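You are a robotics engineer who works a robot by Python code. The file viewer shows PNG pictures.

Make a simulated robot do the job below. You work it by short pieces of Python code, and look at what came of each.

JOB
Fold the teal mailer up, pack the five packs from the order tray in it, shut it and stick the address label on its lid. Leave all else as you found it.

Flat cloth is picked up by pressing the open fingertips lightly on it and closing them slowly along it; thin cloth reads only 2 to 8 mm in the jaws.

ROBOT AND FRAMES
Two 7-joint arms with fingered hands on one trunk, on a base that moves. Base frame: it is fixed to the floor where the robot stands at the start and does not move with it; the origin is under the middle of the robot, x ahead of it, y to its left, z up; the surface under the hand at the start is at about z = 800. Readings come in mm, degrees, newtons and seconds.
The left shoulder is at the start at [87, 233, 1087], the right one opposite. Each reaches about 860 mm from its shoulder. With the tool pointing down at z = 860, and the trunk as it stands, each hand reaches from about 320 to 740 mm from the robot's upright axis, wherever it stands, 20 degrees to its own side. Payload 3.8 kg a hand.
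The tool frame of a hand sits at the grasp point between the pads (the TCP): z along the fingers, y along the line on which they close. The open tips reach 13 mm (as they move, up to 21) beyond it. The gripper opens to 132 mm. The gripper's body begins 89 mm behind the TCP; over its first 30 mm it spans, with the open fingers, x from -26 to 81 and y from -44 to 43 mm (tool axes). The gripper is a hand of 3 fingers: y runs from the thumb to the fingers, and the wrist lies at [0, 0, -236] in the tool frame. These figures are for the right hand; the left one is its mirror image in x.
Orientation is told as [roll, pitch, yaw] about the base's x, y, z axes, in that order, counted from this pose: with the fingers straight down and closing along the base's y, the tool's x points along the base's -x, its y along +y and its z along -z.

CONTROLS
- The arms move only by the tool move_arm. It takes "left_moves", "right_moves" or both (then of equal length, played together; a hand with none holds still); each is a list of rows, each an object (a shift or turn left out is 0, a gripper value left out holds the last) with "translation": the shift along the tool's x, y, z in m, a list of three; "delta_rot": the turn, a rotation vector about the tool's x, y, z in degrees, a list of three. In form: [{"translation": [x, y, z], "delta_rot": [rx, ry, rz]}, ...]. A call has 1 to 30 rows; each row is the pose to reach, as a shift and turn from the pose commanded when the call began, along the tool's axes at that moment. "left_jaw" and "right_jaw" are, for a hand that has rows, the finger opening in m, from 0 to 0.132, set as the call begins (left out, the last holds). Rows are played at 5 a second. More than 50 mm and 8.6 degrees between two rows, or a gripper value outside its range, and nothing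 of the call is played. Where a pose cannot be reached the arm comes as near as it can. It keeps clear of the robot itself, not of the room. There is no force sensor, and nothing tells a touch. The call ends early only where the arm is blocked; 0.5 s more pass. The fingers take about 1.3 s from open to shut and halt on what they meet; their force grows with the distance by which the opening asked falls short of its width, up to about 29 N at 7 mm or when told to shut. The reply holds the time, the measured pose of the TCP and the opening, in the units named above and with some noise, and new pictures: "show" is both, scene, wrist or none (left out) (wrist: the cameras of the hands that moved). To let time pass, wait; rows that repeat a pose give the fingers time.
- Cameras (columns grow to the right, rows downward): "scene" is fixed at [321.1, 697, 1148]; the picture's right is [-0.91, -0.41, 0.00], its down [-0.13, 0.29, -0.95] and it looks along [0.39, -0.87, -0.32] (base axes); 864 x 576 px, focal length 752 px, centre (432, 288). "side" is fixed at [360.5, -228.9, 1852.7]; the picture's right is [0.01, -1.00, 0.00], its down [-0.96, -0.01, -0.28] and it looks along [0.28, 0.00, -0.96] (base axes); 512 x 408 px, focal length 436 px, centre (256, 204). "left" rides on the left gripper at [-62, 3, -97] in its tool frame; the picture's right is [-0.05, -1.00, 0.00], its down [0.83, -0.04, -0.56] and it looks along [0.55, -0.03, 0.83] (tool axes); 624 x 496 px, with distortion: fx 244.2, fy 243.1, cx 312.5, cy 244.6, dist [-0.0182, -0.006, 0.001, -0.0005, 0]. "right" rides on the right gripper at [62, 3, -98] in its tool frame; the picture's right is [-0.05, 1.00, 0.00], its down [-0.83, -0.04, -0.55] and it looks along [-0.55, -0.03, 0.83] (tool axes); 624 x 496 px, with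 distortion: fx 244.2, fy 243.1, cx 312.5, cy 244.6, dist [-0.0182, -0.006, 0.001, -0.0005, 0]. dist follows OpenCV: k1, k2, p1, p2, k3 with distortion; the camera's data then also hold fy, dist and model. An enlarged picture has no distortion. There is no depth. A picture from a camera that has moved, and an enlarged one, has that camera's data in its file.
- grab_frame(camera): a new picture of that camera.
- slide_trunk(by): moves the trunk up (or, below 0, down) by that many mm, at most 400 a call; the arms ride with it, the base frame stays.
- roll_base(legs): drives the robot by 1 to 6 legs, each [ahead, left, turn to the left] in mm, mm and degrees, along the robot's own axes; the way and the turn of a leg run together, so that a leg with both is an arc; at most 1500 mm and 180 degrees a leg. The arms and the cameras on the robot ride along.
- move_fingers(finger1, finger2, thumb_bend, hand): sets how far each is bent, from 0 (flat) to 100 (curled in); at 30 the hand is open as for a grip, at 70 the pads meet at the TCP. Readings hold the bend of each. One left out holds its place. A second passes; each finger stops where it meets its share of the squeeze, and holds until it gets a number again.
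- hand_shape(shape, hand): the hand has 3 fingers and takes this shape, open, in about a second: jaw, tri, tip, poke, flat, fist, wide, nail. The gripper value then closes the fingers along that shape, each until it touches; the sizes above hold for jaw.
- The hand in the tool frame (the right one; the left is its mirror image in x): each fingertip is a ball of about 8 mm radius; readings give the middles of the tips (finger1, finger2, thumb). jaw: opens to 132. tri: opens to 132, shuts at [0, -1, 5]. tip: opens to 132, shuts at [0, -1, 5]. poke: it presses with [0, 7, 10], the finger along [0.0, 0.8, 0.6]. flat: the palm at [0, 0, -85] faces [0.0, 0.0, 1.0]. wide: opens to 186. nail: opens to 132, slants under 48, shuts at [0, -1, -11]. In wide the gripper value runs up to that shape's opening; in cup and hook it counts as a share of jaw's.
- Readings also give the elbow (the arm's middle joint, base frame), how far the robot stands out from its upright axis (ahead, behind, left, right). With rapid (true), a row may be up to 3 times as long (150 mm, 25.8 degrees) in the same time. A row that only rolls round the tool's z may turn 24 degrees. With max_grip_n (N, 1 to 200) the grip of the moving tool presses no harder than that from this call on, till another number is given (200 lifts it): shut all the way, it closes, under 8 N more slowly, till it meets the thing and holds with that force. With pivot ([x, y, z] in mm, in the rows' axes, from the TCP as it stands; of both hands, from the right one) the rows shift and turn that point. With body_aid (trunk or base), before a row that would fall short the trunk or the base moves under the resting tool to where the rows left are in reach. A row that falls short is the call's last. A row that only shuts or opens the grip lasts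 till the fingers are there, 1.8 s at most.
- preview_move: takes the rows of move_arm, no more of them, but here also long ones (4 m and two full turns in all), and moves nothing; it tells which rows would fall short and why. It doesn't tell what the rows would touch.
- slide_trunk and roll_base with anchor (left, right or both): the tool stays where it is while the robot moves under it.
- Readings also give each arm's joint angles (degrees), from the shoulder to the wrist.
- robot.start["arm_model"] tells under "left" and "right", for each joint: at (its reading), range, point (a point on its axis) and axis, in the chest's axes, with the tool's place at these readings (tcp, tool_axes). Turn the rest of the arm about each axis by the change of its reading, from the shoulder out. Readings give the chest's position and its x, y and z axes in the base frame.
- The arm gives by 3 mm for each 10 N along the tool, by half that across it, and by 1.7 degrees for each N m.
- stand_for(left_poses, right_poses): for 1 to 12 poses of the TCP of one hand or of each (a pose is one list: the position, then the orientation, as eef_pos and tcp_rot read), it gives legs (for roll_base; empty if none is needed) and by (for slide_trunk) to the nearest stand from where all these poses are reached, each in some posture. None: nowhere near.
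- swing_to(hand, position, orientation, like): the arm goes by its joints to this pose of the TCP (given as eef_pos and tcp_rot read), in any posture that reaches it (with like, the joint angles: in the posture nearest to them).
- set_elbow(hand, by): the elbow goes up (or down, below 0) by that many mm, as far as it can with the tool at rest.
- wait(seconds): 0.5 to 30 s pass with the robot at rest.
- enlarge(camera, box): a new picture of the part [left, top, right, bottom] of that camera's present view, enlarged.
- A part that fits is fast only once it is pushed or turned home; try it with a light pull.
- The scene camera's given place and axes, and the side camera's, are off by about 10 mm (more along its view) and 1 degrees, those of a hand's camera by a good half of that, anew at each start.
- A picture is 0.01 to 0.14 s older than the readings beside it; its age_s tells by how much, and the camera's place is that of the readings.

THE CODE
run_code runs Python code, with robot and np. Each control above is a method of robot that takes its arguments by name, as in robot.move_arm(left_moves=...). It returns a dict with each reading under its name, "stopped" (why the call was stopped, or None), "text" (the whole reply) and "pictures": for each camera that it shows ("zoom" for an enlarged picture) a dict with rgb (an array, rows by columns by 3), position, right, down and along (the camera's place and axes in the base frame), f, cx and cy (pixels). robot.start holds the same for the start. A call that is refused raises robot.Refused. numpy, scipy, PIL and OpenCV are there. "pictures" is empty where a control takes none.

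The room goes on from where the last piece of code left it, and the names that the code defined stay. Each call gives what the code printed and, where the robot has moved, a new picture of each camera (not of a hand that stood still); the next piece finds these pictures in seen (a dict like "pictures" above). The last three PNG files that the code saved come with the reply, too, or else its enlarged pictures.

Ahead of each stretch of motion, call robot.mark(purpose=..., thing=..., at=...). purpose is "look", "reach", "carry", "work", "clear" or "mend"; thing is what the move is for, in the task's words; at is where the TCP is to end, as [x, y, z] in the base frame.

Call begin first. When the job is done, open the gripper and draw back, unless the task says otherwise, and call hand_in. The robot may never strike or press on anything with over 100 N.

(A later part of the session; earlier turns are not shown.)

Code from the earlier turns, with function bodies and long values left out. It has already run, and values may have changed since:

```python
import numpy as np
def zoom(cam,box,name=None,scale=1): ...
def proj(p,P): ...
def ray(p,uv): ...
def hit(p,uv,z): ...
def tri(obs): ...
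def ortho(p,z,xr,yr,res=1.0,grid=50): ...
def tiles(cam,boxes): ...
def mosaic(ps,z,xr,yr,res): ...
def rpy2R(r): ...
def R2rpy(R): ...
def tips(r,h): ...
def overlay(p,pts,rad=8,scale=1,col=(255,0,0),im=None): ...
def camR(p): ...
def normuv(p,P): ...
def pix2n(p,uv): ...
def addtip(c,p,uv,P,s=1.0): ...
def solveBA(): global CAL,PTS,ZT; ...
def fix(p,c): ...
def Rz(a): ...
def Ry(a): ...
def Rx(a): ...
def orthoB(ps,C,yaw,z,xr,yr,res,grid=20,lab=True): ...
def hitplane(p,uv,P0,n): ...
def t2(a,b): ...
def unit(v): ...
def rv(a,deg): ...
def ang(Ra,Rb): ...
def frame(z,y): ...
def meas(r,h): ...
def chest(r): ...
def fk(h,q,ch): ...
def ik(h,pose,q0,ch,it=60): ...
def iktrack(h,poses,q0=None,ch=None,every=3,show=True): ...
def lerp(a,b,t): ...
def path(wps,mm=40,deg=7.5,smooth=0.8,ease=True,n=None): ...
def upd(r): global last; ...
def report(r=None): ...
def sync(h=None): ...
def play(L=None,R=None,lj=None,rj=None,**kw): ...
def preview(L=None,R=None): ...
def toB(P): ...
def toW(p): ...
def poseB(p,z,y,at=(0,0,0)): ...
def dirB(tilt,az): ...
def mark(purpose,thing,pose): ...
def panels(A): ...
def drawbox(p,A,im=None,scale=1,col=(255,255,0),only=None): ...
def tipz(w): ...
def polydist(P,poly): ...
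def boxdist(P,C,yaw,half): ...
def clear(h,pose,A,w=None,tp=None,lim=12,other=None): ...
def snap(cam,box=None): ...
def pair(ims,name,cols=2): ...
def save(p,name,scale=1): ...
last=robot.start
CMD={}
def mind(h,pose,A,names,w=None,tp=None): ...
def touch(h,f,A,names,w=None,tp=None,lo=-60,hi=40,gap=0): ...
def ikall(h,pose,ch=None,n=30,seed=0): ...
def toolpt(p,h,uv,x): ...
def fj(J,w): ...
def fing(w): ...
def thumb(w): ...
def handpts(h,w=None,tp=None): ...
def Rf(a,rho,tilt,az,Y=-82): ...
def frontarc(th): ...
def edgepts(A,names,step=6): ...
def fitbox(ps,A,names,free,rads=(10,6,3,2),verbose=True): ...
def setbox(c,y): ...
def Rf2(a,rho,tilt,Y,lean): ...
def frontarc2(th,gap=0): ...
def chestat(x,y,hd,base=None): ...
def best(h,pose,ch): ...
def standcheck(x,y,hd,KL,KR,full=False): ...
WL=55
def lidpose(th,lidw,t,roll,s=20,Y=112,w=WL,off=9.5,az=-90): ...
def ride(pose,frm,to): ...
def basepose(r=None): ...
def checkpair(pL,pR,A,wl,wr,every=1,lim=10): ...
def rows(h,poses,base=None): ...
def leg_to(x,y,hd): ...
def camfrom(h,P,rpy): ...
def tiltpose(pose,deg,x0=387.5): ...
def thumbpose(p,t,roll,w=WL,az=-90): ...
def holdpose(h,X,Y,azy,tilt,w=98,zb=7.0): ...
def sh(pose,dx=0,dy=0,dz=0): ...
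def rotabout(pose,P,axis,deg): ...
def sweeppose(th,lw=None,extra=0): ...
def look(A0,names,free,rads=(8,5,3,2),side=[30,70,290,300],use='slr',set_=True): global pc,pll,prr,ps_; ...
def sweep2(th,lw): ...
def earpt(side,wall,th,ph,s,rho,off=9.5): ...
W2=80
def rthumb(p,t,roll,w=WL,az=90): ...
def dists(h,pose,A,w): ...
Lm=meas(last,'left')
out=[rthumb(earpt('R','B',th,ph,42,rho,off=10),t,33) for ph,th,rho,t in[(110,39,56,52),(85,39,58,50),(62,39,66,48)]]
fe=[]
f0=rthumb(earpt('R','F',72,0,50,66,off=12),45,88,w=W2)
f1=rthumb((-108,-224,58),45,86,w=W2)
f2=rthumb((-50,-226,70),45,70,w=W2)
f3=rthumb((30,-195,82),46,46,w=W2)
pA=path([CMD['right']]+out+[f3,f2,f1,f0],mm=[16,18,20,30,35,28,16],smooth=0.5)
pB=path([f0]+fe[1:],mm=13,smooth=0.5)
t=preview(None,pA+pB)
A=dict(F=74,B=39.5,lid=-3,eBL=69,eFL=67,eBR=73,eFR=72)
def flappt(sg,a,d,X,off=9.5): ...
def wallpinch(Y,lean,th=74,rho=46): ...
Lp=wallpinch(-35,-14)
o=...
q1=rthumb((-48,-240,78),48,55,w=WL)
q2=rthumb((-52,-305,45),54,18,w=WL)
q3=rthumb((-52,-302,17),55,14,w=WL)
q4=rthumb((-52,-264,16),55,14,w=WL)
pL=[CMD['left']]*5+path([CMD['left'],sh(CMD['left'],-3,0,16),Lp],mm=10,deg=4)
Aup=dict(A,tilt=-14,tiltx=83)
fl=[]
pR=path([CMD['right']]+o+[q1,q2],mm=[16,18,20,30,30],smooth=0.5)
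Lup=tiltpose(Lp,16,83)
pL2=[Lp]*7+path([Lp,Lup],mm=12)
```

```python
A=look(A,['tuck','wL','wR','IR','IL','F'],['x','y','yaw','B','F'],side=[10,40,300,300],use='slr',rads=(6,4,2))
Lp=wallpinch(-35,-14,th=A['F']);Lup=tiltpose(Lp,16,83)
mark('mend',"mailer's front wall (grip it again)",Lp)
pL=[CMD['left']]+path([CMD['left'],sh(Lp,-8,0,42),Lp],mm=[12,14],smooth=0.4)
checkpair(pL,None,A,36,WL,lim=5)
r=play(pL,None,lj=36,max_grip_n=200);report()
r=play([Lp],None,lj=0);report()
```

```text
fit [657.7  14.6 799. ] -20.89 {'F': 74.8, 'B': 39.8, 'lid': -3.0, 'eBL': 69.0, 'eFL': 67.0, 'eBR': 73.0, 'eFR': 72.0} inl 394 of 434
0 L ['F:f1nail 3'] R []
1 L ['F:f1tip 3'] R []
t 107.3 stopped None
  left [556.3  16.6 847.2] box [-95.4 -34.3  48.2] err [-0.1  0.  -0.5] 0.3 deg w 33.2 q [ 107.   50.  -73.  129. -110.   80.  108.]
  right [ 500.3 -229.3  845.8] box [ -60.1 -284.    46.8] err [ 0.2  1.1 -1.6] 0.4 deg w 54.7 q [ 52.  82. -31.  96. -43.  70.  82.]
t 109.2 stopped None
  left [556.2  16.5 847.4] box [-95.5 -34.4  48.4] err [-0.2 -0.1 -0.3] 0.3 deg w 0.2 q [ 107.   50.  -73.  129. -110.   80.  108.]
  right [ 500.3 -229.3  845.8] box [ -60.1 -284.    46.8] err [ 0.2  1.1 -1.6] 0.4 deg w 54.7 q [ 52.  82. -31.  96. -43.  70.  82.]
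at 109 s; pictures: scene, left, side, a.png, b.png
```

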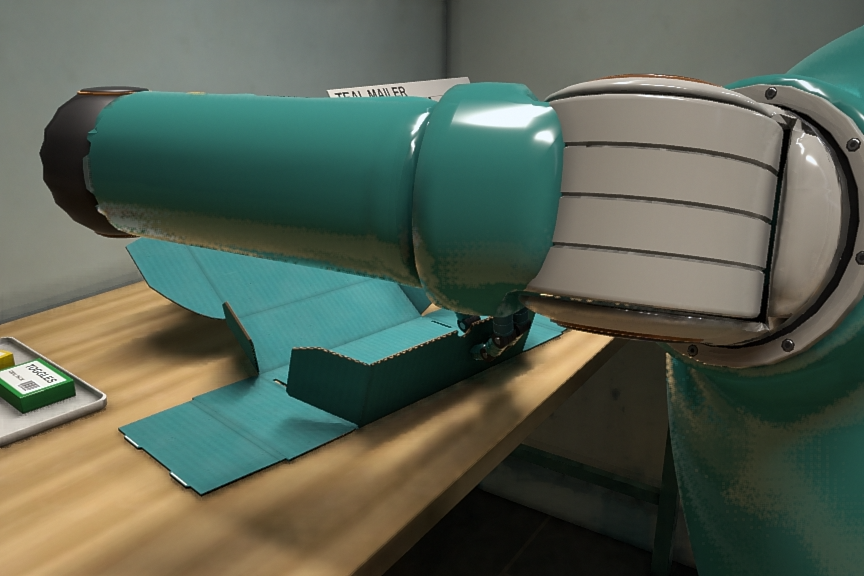

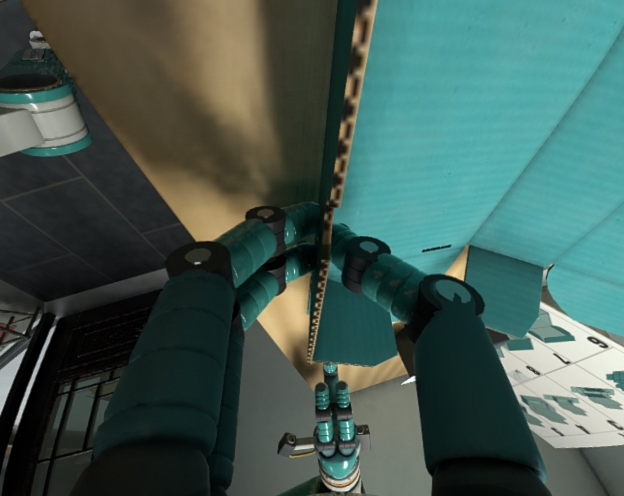

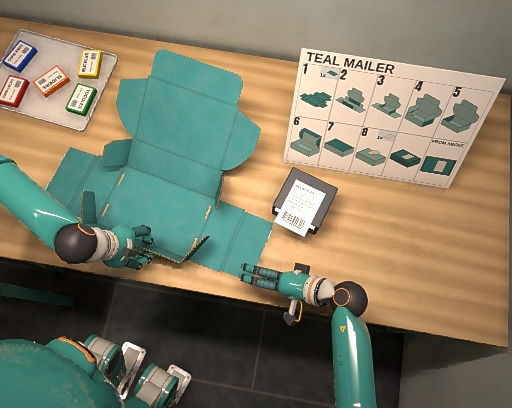

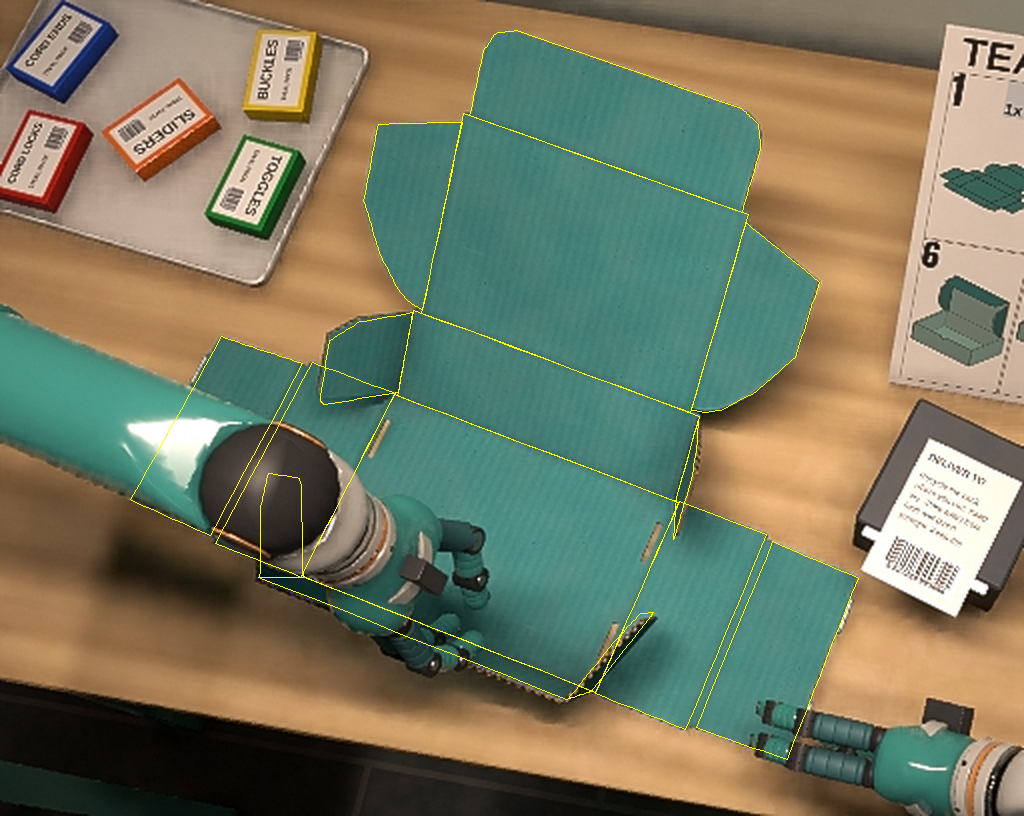

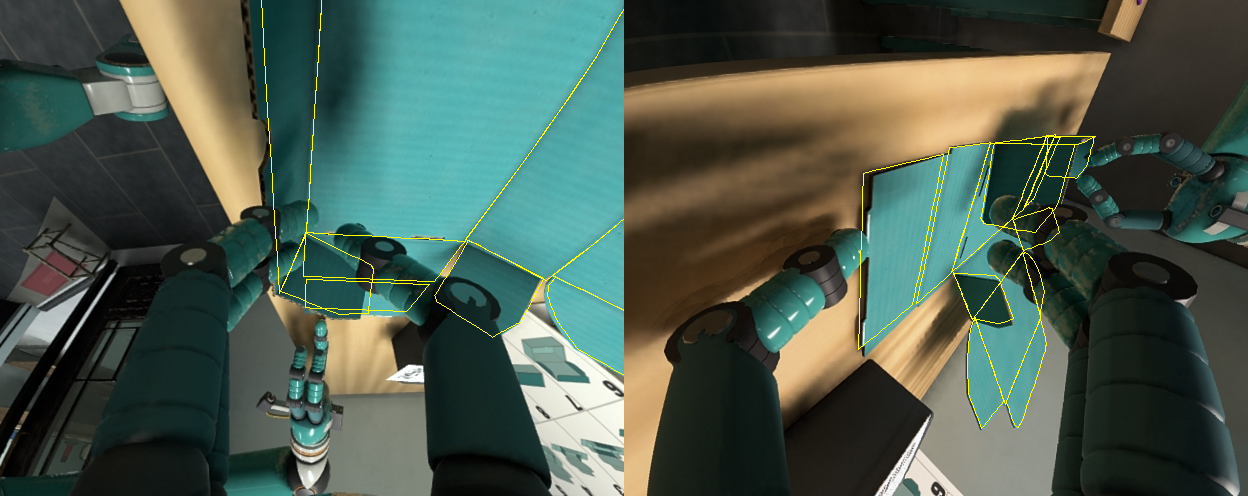

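```python
mark('work',"mailer (lift its front to get under the right flap)",Lup)
r=play(path([Lp,Lup],mm=13),None);report()
A1=look(dict(A,tilt=-16,tiltx=83,roll=0.01,rolly=0),['tuck','wL','wR','IR','IL'],['x','y','yaw','tilt','B','roll'],side=[10,40,300,300],use='slrc',rads=(12,6,4,2),set_=False)
print(clear('right',q4,A1,WL))
```

```text
t 110.5 stopped None
  left [573.8   9.  894. ] box [-76.3 -35.1  95. ] err [-1.6 -0.3 -1. ] 0.4 deg w 0.3 q [109.  51. -66. 113. -85.  82.  92.]
  right [ 500.3 -229.3  845.7] box [ -60.1 -284.    46.7] err [ 0.2  1.1 -1.7] 0.4 deg w 54.7 q [ 52.  82. -31.  96. -43.  70.  82.]
fit [659.   15.6 799. ] -19.93 {'F': 74.8, 'B': 40.1, 'lid': -3.0, 'eBL': 69.0, 'eFL': 67.0, 'eBR': 73.0, 'eFR': 72.0, 'tilt': -17.4, 'tiltx': 83.0, 'roll': -0.2, 'rolly': 0.0} inl 432 of 503
['IR:thm 8', 'table:thnail 5']
at 111 s; pictures: scene, left, side, a.png, b.png
```

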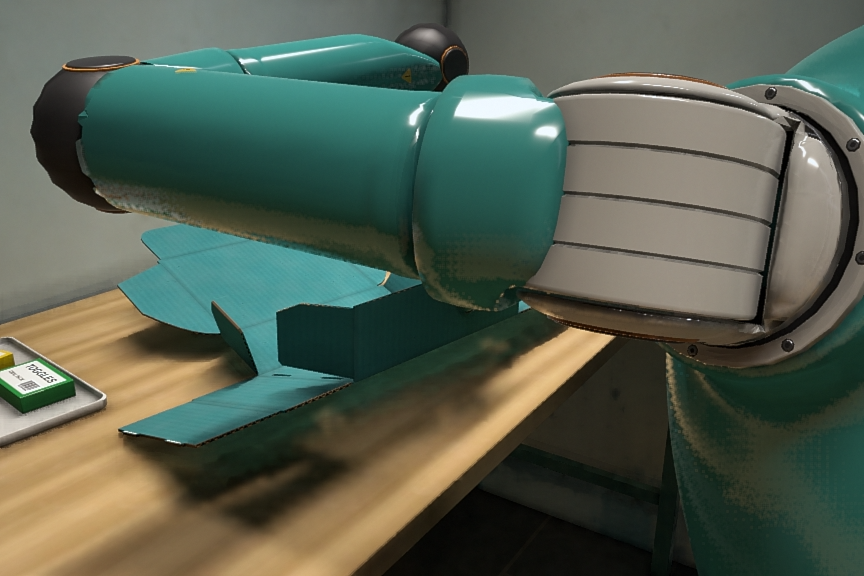

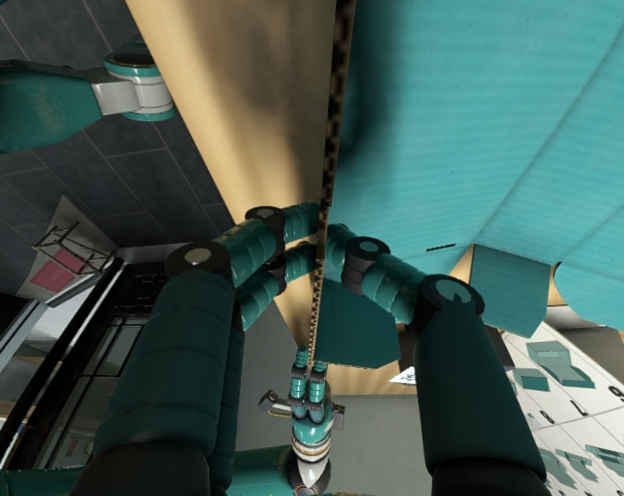

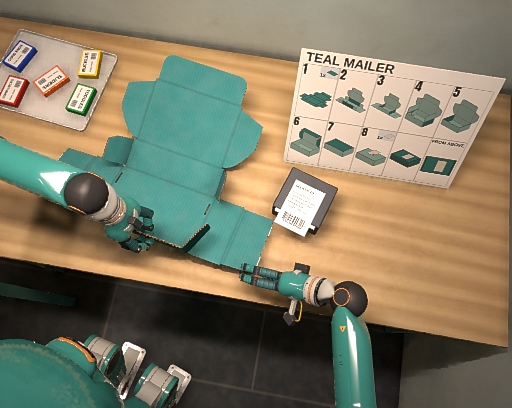

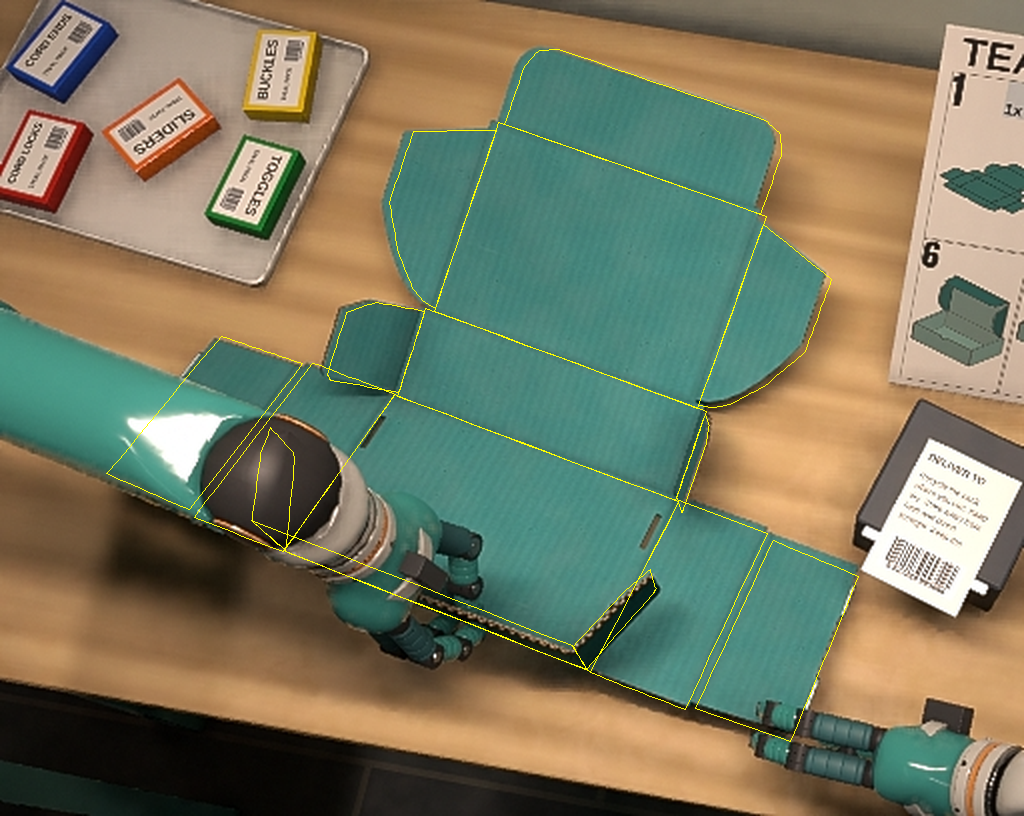

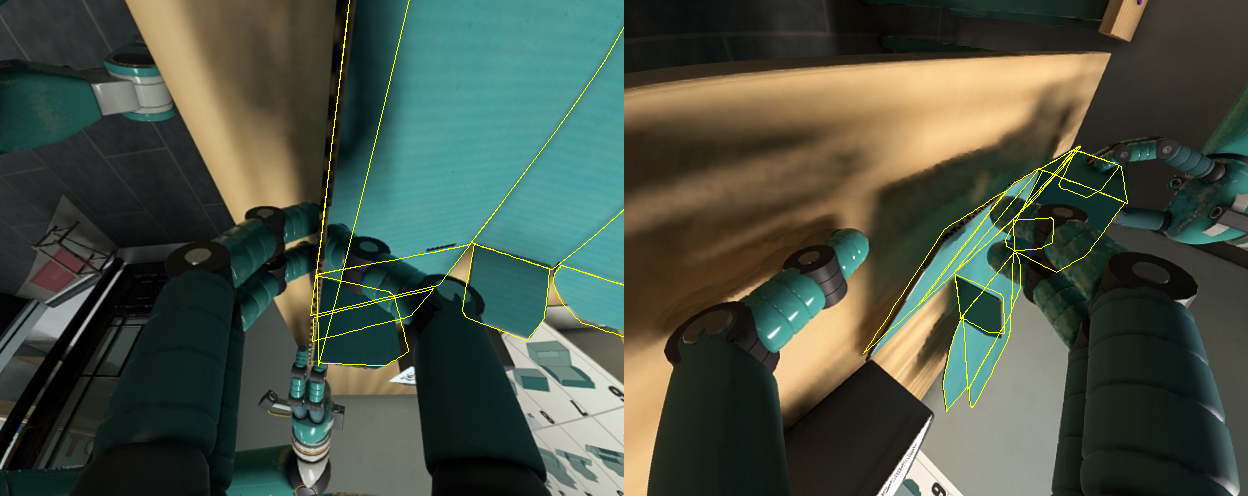

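```python
Lpress=sh(Lp,0,0,-4)
setbox([658.3,15.2,799],-20.3)
q4=rthumb((-52,-264,16.5),55,14,w=WL)
mark('reach',"mailer's right side flap",q4)
pR1=path([CMD['right'],q4],mm=14);pL1=[Lup]*len(pR1)+path([Lup,Lp,Lpress],mm=[14,3],smooth=0.3)
r=play(pL1,pR1);report();print(toB(tips(r,'right')))
fl=[rthumb(flappt(-1,a,138,np.interp(a,[12,60],[-52,-44])),np.interp(a,[12,86],[56,14]),np.interp(a,[12,60],[12,10])) for a in(15,25,40,55,70,85)]
mark('work',"mailer's right side wall",fl[-1])
r=play(None,path([CMD['right']]+fl,mm=15,deg=6,smooth=0.5));report()
A=look(A,['tuck','wL','wR','IL','F'],['x','y','yaw','B','F'],side=[10,40,300,300],use='slrc',rads=(8,4,2))
A2=look(dict(A,SR=85,IR=0.01),['SR','IR'],['SR','IR'],side=[10,40,300,300],use='slr',rads=(10,6,3),set_=False)
```

```text
t 113.2 stopped None
  left [554.6  14.7 843.8] box [-97.1 -36.4  44.8] err [-1.8 -1.9  0.1] 0.4 deg w 0.6 q [ 106.   49.  -74.  129. -111.   80.  108.]
  right [ 515.7 -194.4  845.4] box [ -61.  -246.1   46.4] err [ 0.   0.4 -1.5] 0.3 deg w 54.4 q [ 55.  79. -34.  99. -47.  66.  87.]
[[ -81.31 -224.19   68.62]
 [ -58.61 -221.07   73.85]
 [ -52.1  -262.11   14.3 ]]
t 116.5 stopped None
  left [555.9  15.4 843.5] box [-96.1 -35.3  44.5] err [-0.5 -1.2 -0.2] 0.3 deg w 0.6 q [ 106.   49.  -74.  129. -111.   80.  108.]
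  right [572.9 -72.  948.8] box [ -49.8 -111.4  149.8] err [ 1.2  1.6 -1. ] 0.2 deg w 55.5 q [106.  60. -54. 109. -78.  91. 150.]
fit [664.   18.1 799. ] -18.43 {'F': 65.1, 'B': 39.6, 'lid': -3.0, 'eBL': 69.0, 'eFL': 67.0, 'eBR': 73.0, 'eFR': 72.0} inl 371 of 429
fit [664.   18.1 799. ] -18.43 {'F': 65.1, 'B': 39.6, 'lid': -3.0, 'eBL': 69.0, 'eFL': 67.0, 'eBR': 73.0, 'eFR': 72.0, 'SR': 76.9, 'IR': 17.1} inl 91 of 153
at 116 s; pictures: scene, right, left, side, a.png, b.png
```

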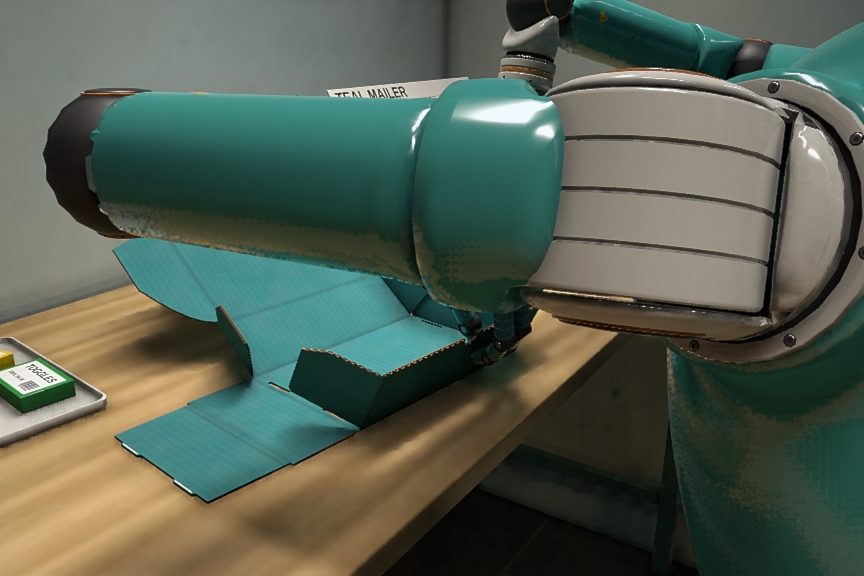

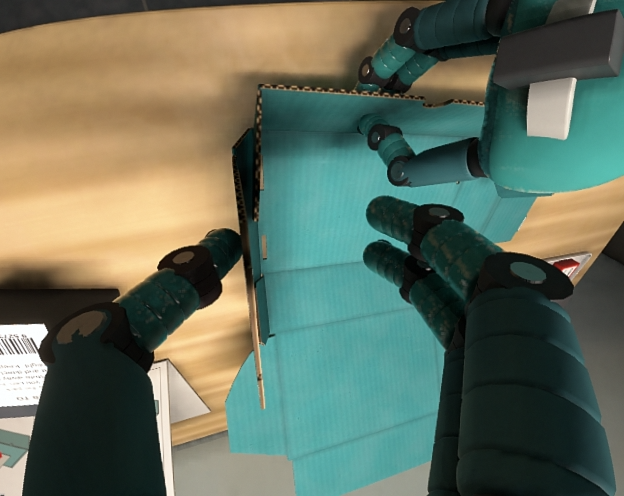

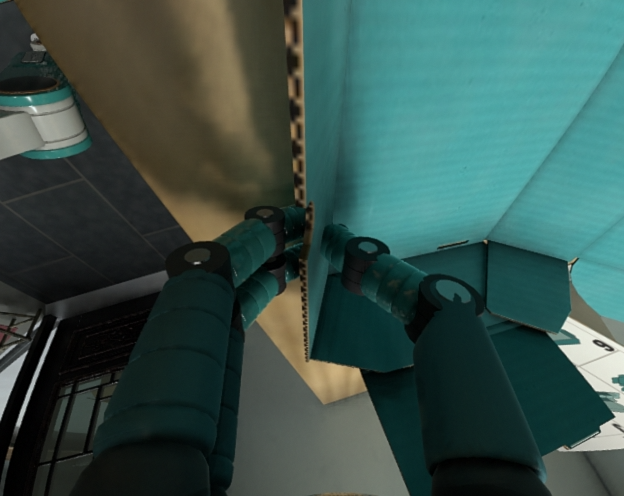

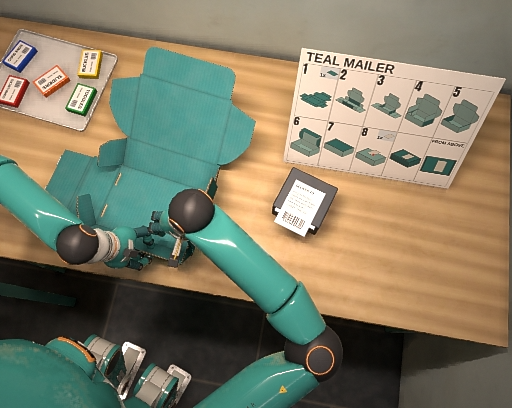

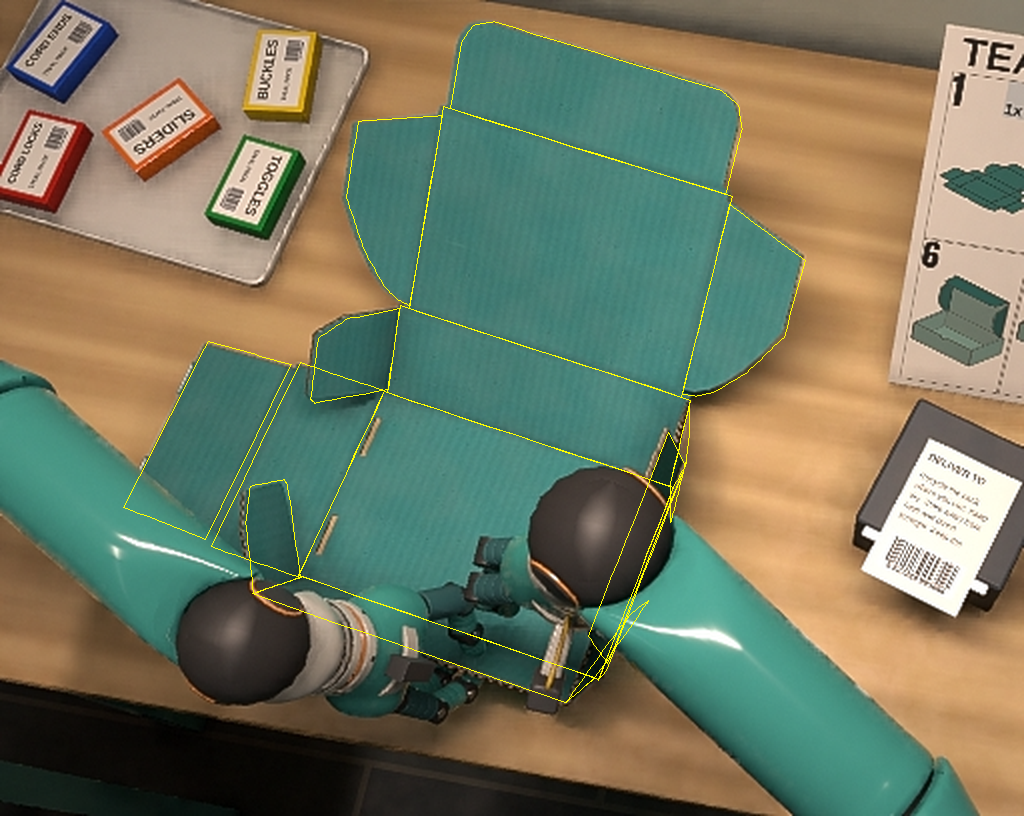

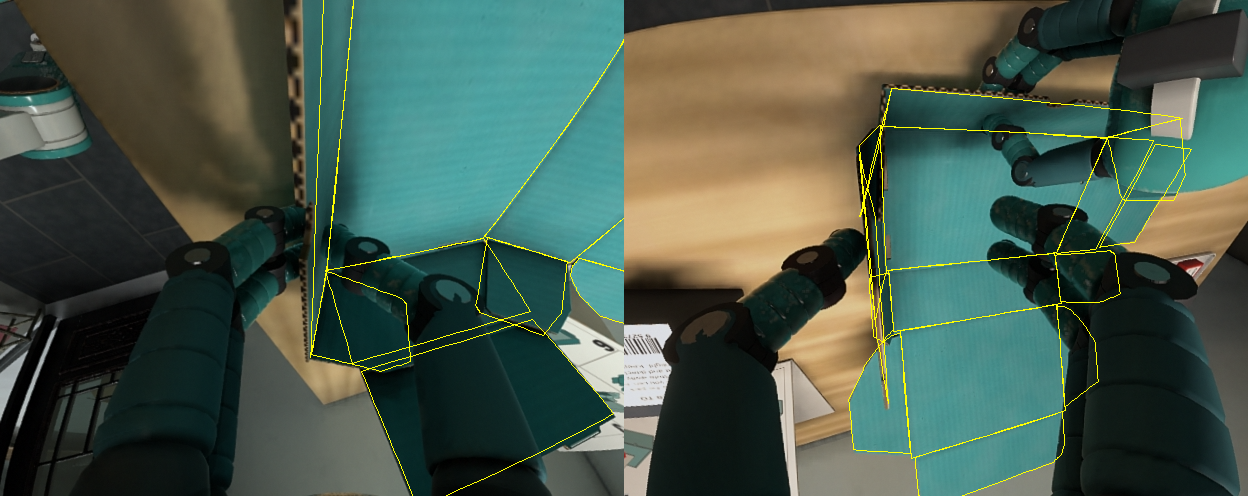

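```python
s1=rthumb(flappt(-1,68,138,-52),24,20);s2=rthumb(flappt(-1,56,138,-66),26,35);s3=rthumb(flappt(-1,52,142,-104),24,58)
pR=path([CMD['right'],s1,s2,s3],mm=22,smooth=0.5)
checkpair(None,pR,dict(A,SR=40,IR=4),0,WL,lim=5)
mark('clear',"mailer's right side wall",s3)
r=play(None,pR);report()
A=look(A,['tuck','wL','wR','IL','F'],['x','y','yaw','B','F'],side=[10,40,300,300],use='slrc',rads=(8,4,2))
A=look(dict(A,SR=36,IR=4),['SR','IR'],['SR','IR'],side=[10,40,300,300],use='slr',rads=(20,10,6,3),set_=False)
```

```text
t 118.7 stopped None
  left [555.8  15.4 843.6] box [-101.8  -36.8   44.6] err [-0.6 -1.2 -0.1] 0.3 deg w 0.5 q [ 106.   49.  -74.  129. -111.   80.  108.]
  right [ 470.3 -132.7  916.2] box [-136.1 -204.3  117.2] err [-0.7  0.5 -1.6] 0.1 deg w 55.0 q [ 80.  84. -38. 126. -70.  79.  88.]
fit [664.3  19.3 799. ] -18.05 {'F': 63.6, 'B': 39.5, 'lid': -3.0, 'eBL': 69.0, 'eFL': 67.0, 'eBR': 73.0, 'eFR': 72.0} inl 448 of 475
fit [664.3  19.3 799. ] -18.05 {'F': 63.6, 'B': 39.5, 'lid': -3.0, 'eBL': 69.0, 'eFL': 67.0, 'eBR': 73.0, 'eFR': 72.0, 'SR': 35.0, 'IR': 0.0} inl 99 of 163
at 119 s; pictures: scene, right, side, a.png, b.png
```

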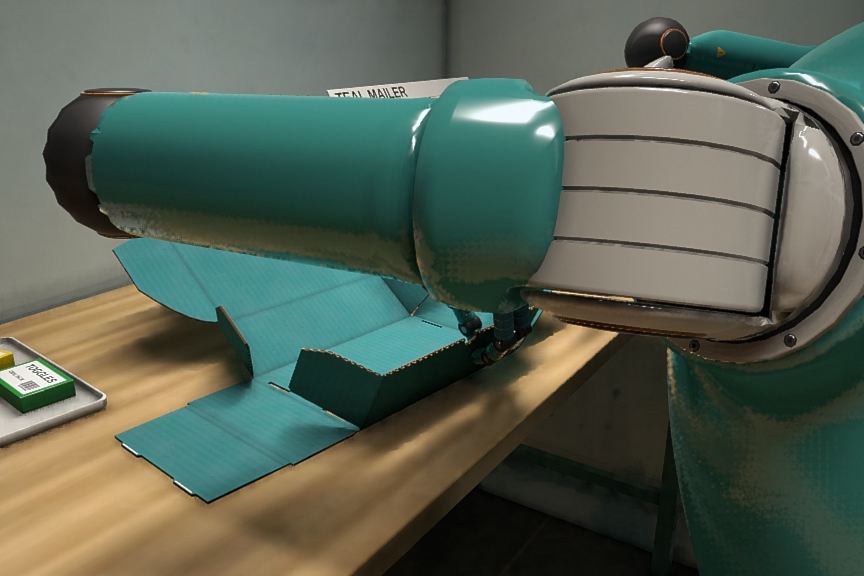

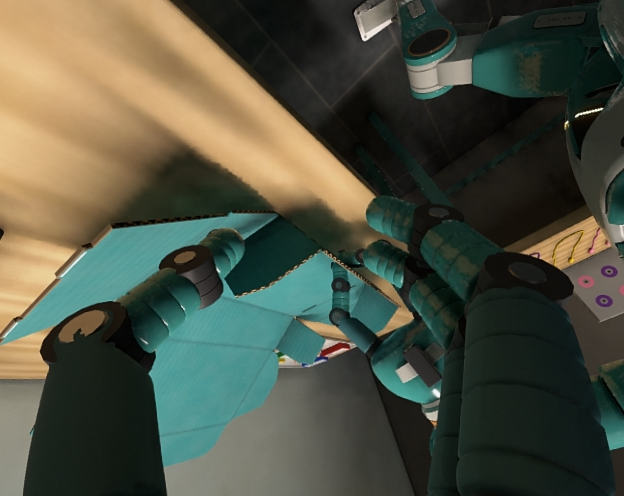

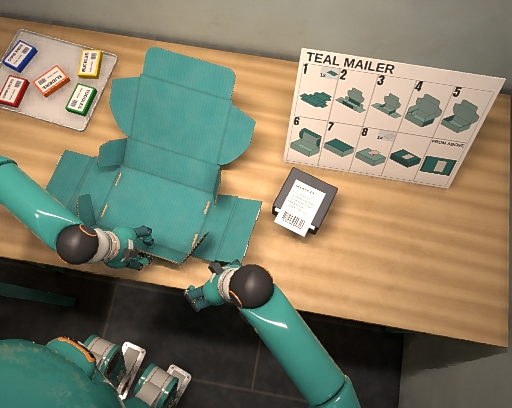

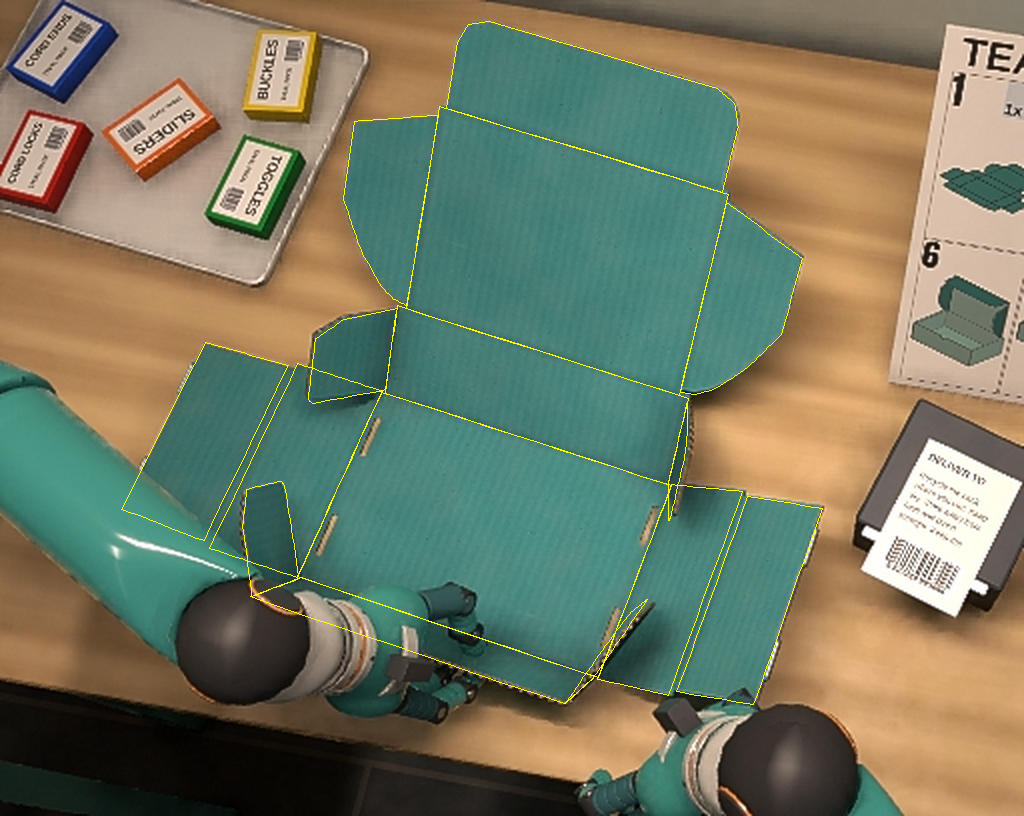

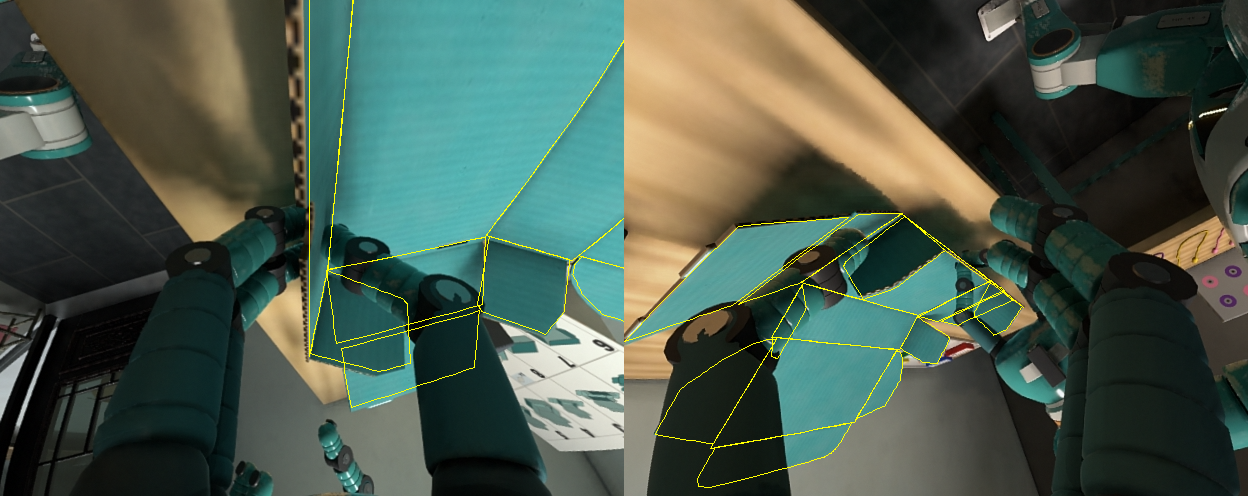

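```python
A=dict(F=71,B=39.5,lid=-3,eBL=69,eFL=67,eBR=73,eFR=74,SR=35)
l1=sh(CMD['left'],-14,14,58);l1=(l1[0],l1[1])
l2=thumbpose((-60,140,128),30,70);l3=thumbpose((-55,270,85),48,32);l4=thumbpose((-52,305,42),54,16);l5=thumbpose((-52,302,17),55,14)
pL=[CMD['left']]+path([CMD['left'],l1,l2,l3,l4,l5],mm=[22,42,42,28,14],smooth=0.5)
Rp=wallpinch(30,12,th=72)
ra=sh(Rp,-14,-70,72);rb=sh(Rp,-14,-8,52)
pR=[CMD['right']]*4+path([CMD['right'],ra,rb,Rp],mm=[30,25,14],smooth=0.5)
print(len(pL),len(pR));checkpair(pL,pR,A,WL,40,lim=6)
iktrack('left',pL,every=5);iktrack('right',pR,every=5);t=preview(pL,pR)
```

```text
20 18
l 0 [ 107.   49.  -74.  129. -111.   79.  108.] err 0.0 elbow [ 683.  342. 1077.] wrist [ 521.   91. 1065.]
l 5 [107.  67. -64. 135. -92.  75. 105.] err 0.1 elbow [ 675.  437. 1116.] wrist [ 558.  163. 1133.]
l 10 [ 84. 104. -53. 128. -54.  57.  78.] err 0.0 elbow [ 568.  608. 1149.] wrist [ 678.  331. 1122.]
l 15 [ 72. 115. -66. 114. -20.  54.  58.] err 0.0 elbow [ 523.  633. 1175.] wrist [ 735.  463. 1050.]
l 19 [ 67. 109. -71. 105. -12.  55.  55.] err 0.0 elbow [ 544.  628. 1147.] wrist [755. 493. 983.]
r 0 [ 81.  84. -39. 125. -69.  79.  87.] err 0.0 elbow [ 189. -378. 1083.] wrist [ 441. -224. 1134.]
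r 5 [ 89.  77. -45. 129. -77.  80.  91.] err 0.0 elbow [ 235. -370. 1081.] wrist [ 449. -169. 1139.]
r 10 [ 112.   51.  -65.  130. -100.   84.   96.] err 0.0 elbow [ 383. -288. 1108.] wrist [ 466.   -2. 1136.]
r 15 [ 114.   40.  -75.  123. -109.   79.  101.] err 0.0 elbow [ 425. -240. 1096.] wrist [ 492.   52. 1086.]
r 17 [ 113.   39.  -78.  121. -111.   77.  101.] err 0.0 elbow [ 427. -237. 1089.] wrist [ 497.   53. 1067.]
every row is in reach
left fingertips at the last pose, as now bent (base frame): [[680.0, 307.0, 846.0], [701.0, 296.0, 851.0], [696.0, 309.0, 839.0]]
right fingertips at the last pose, as now bent (base frame): [[548.0, 78.0, 828.0], [554.0, 101.0, 833.0], [614.0, 68.0, 853.0]]
at 119 s; pictures: scene, side
```

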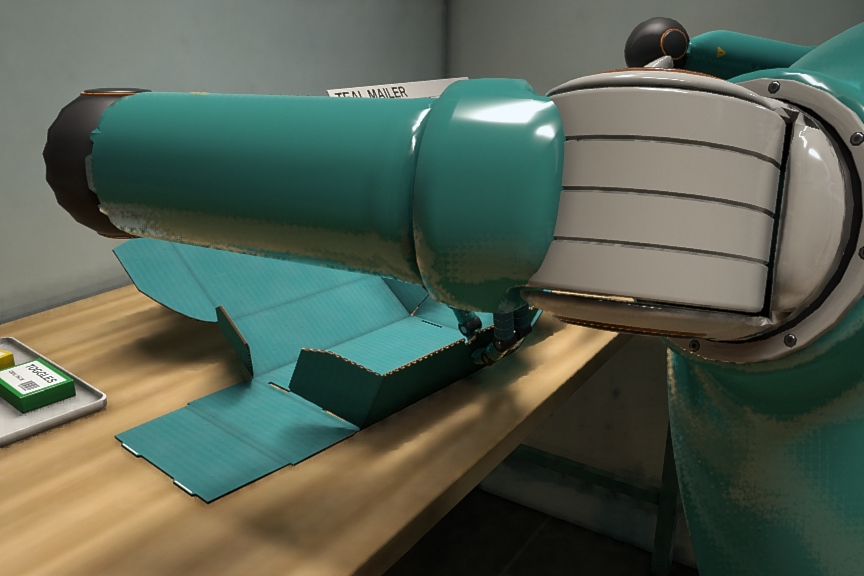

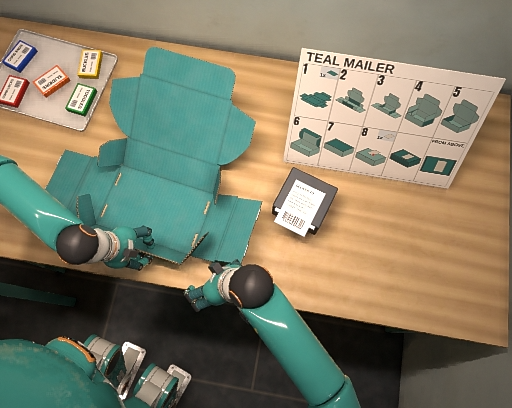

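```python
mark('reach',"mailer's left side flap (left) and front wall (right)",Rp)
r=play(pL,pR,lj=WL,rj=30,max_grip_n=200);report()
A=look(A,['tuck','wL','wR','IL','F','IR'],['x','y','yaw','B','F','SR'],side=[10,40,300,300],use='slr',rads=(8,4,2))
print(clear('right',meas(last,'right'),A,30,lim=30))
```

```text
t 124.1 stopped None
  left [694.3 308.9 846.7] box [-61.2 284.7  47.7] err [-0.2  0.3 -0.7] 0.1 deg w 54.9 q [ 67. 110. -71. 106. -12.  55.  55.]
  right [579.4  78.3 845.5] box [-99.   29.8  46.5] err [-1.2  0.9 -1.5] 0.2 deg w 30.6 q [ 103.   35.  -67.  122. -115.   89.   97.]
fit [664.2  17.9 799. ] -17.71 {'F': 66.7, 'B': 38.8, 'lid': -3.0, 'eBL': 69.0, 'eFL': 67.0, 'eBR': 73.0, 'eFR': 74.0, 'SR': 36.2} inl 415 of 492
['F:f2tip 11', 'table:f1nail 22']
at 124 s; pictures: scene, right, left, side, a.png, b.png
```

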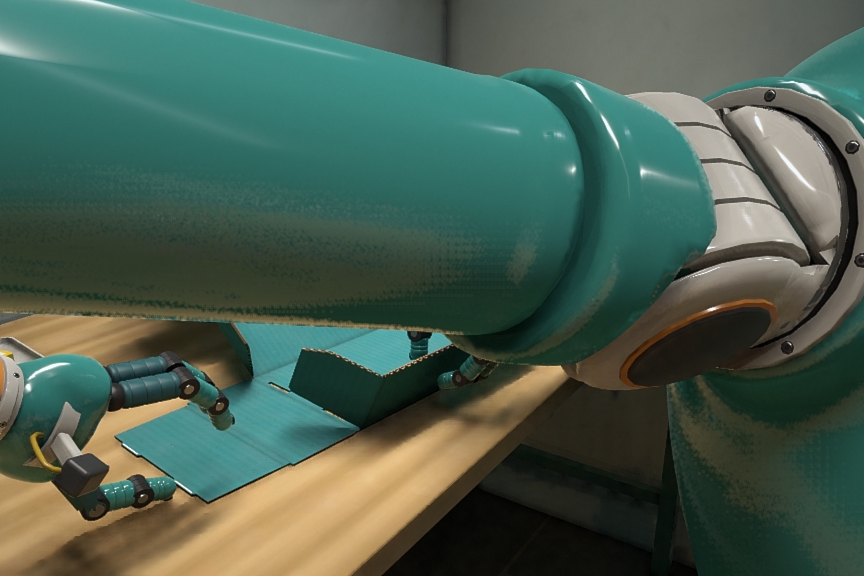

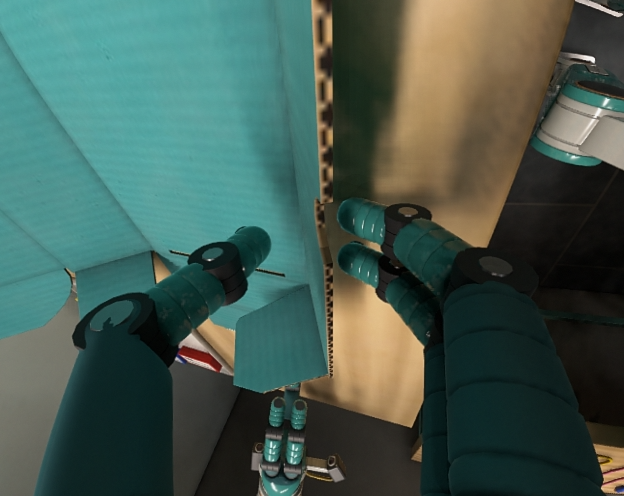

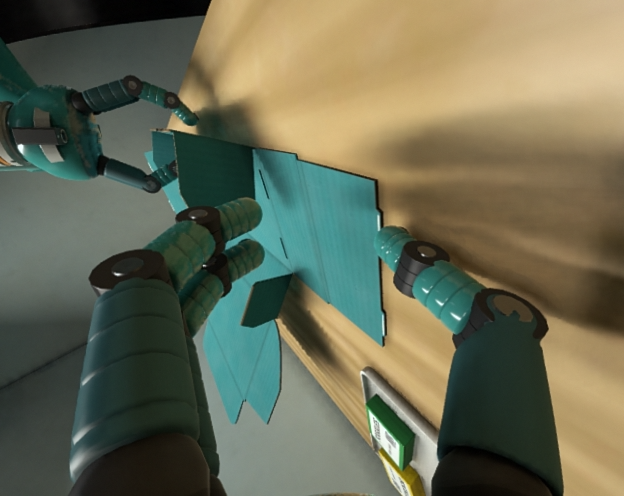

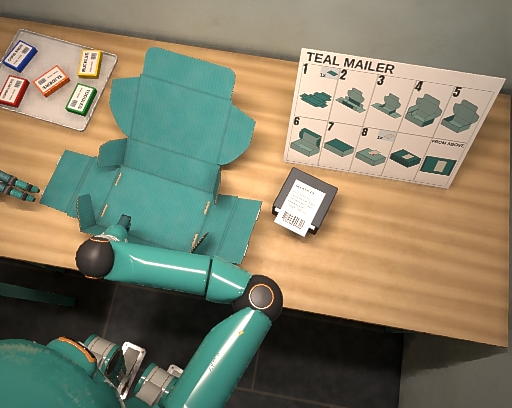

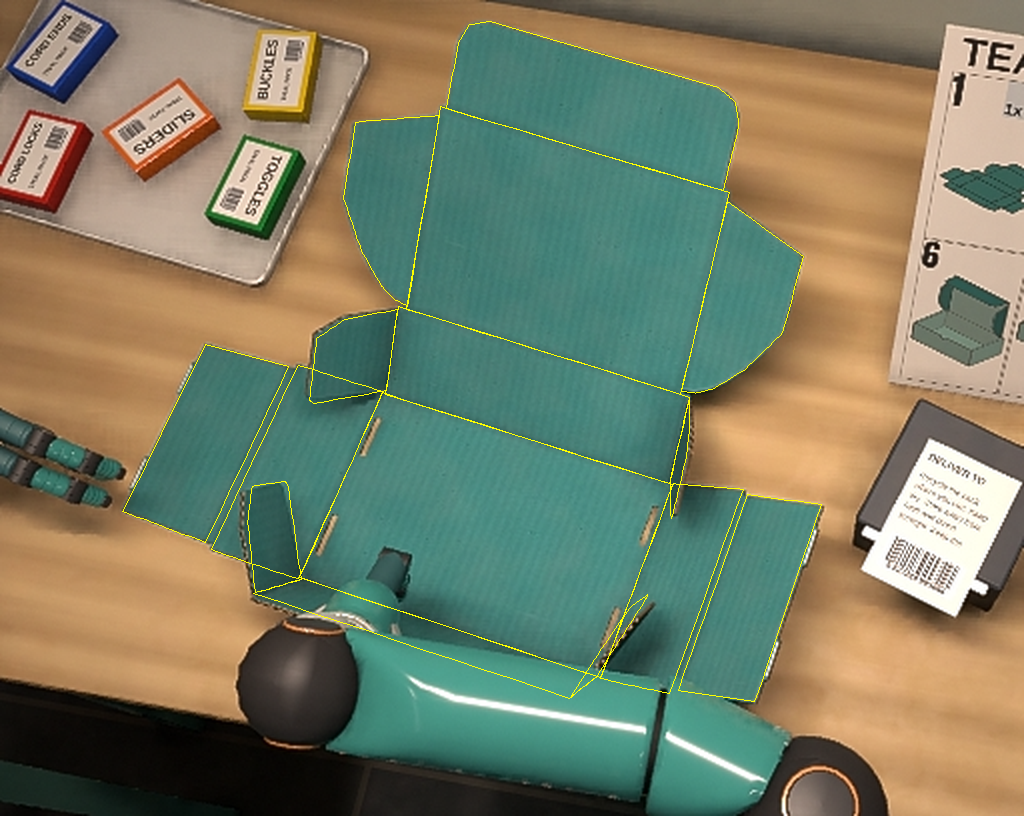

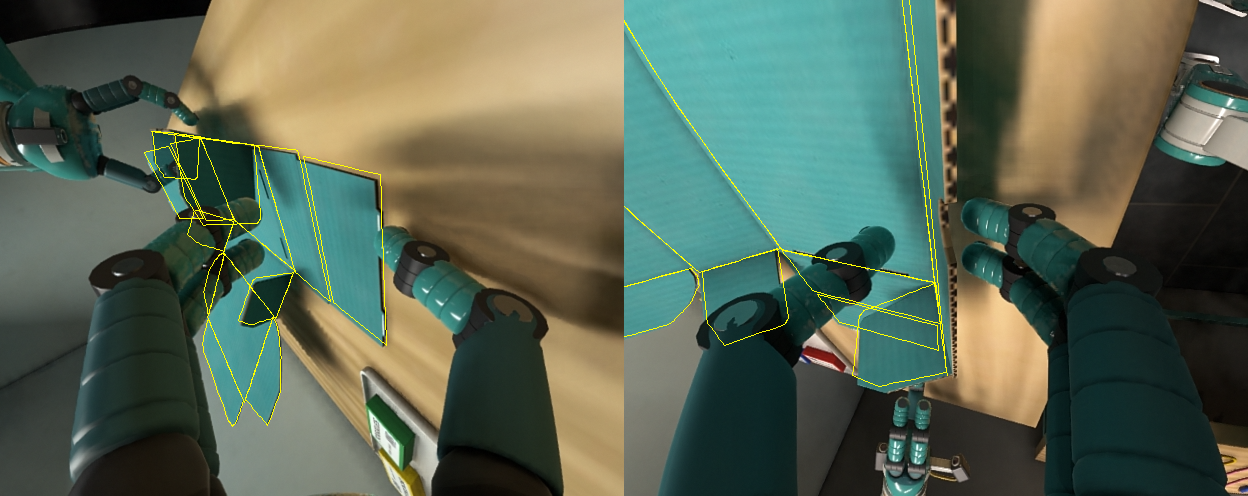

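```python
mark('work',"mailer (lift its front to get under the left flap)",tiltpose(Rp,15.5,83))
r=play(None,[Rp],rj=0);print(r['right_grip_width'],r['t'])
if r['right_grip_width']<3.5:
    Rup=tiltpose(Rp,15.5,83)
    r=play(None,path([Rp,Rup],mm=13));report()
    A1=look(dict(A,F=72,tilt=-16,tiltx=83,roll=0.01,rolly=0),['tuck','wL','wR','IR','IL'],['x','y','yaw','tilt','B','roll'],side=[10,40,300,300],use='slc',rads=(12,6,4,2))
    l6=thumbpose((-52,264,16.5),55,14)
    print(clear('left',l6,A1,WL),toB(tips(r,'left')))
```

```text
0.0 125.8
t 127.3 stopped None
  left [694.3 308.9 846.9] box [-59.8 286.3  47.9] err [-0.2  0.3 -0.5] 0.3 deg w 54.9 q [ 67. 110. -71. 106. -12.  55.  56.]
  right [598.4  73.2 893.9] box [-79.5  32.6  94.9] err [-0.7  1.7  0.3] 0.3 deg w 0.0 q [107.  34. -59. 105. -94.  92.  85.]
fit [664.1  16.5 799. ] -17.82 {'F': 72.0, 'B': 38.6, 'lid': -3.0, 'eBL': 69.0, 'eFL': 67.0, 'eBR': 73.0, 'eFR': 74.0, 'SR': 36.2, 'tilt': -15.9, 'tiltx': 83.0, 'roll': 0.8, 'rolly': 0.0} inl 381 of 431
['IL:thm 6', 'table:thnail 6'] [[-80.75 265.58  70.45]
 [-57.39 262.38  74.92]
 [-51.49 304.35  17.11]]
at 127 s; pictures: scene, right, side, a.png, b.png
```

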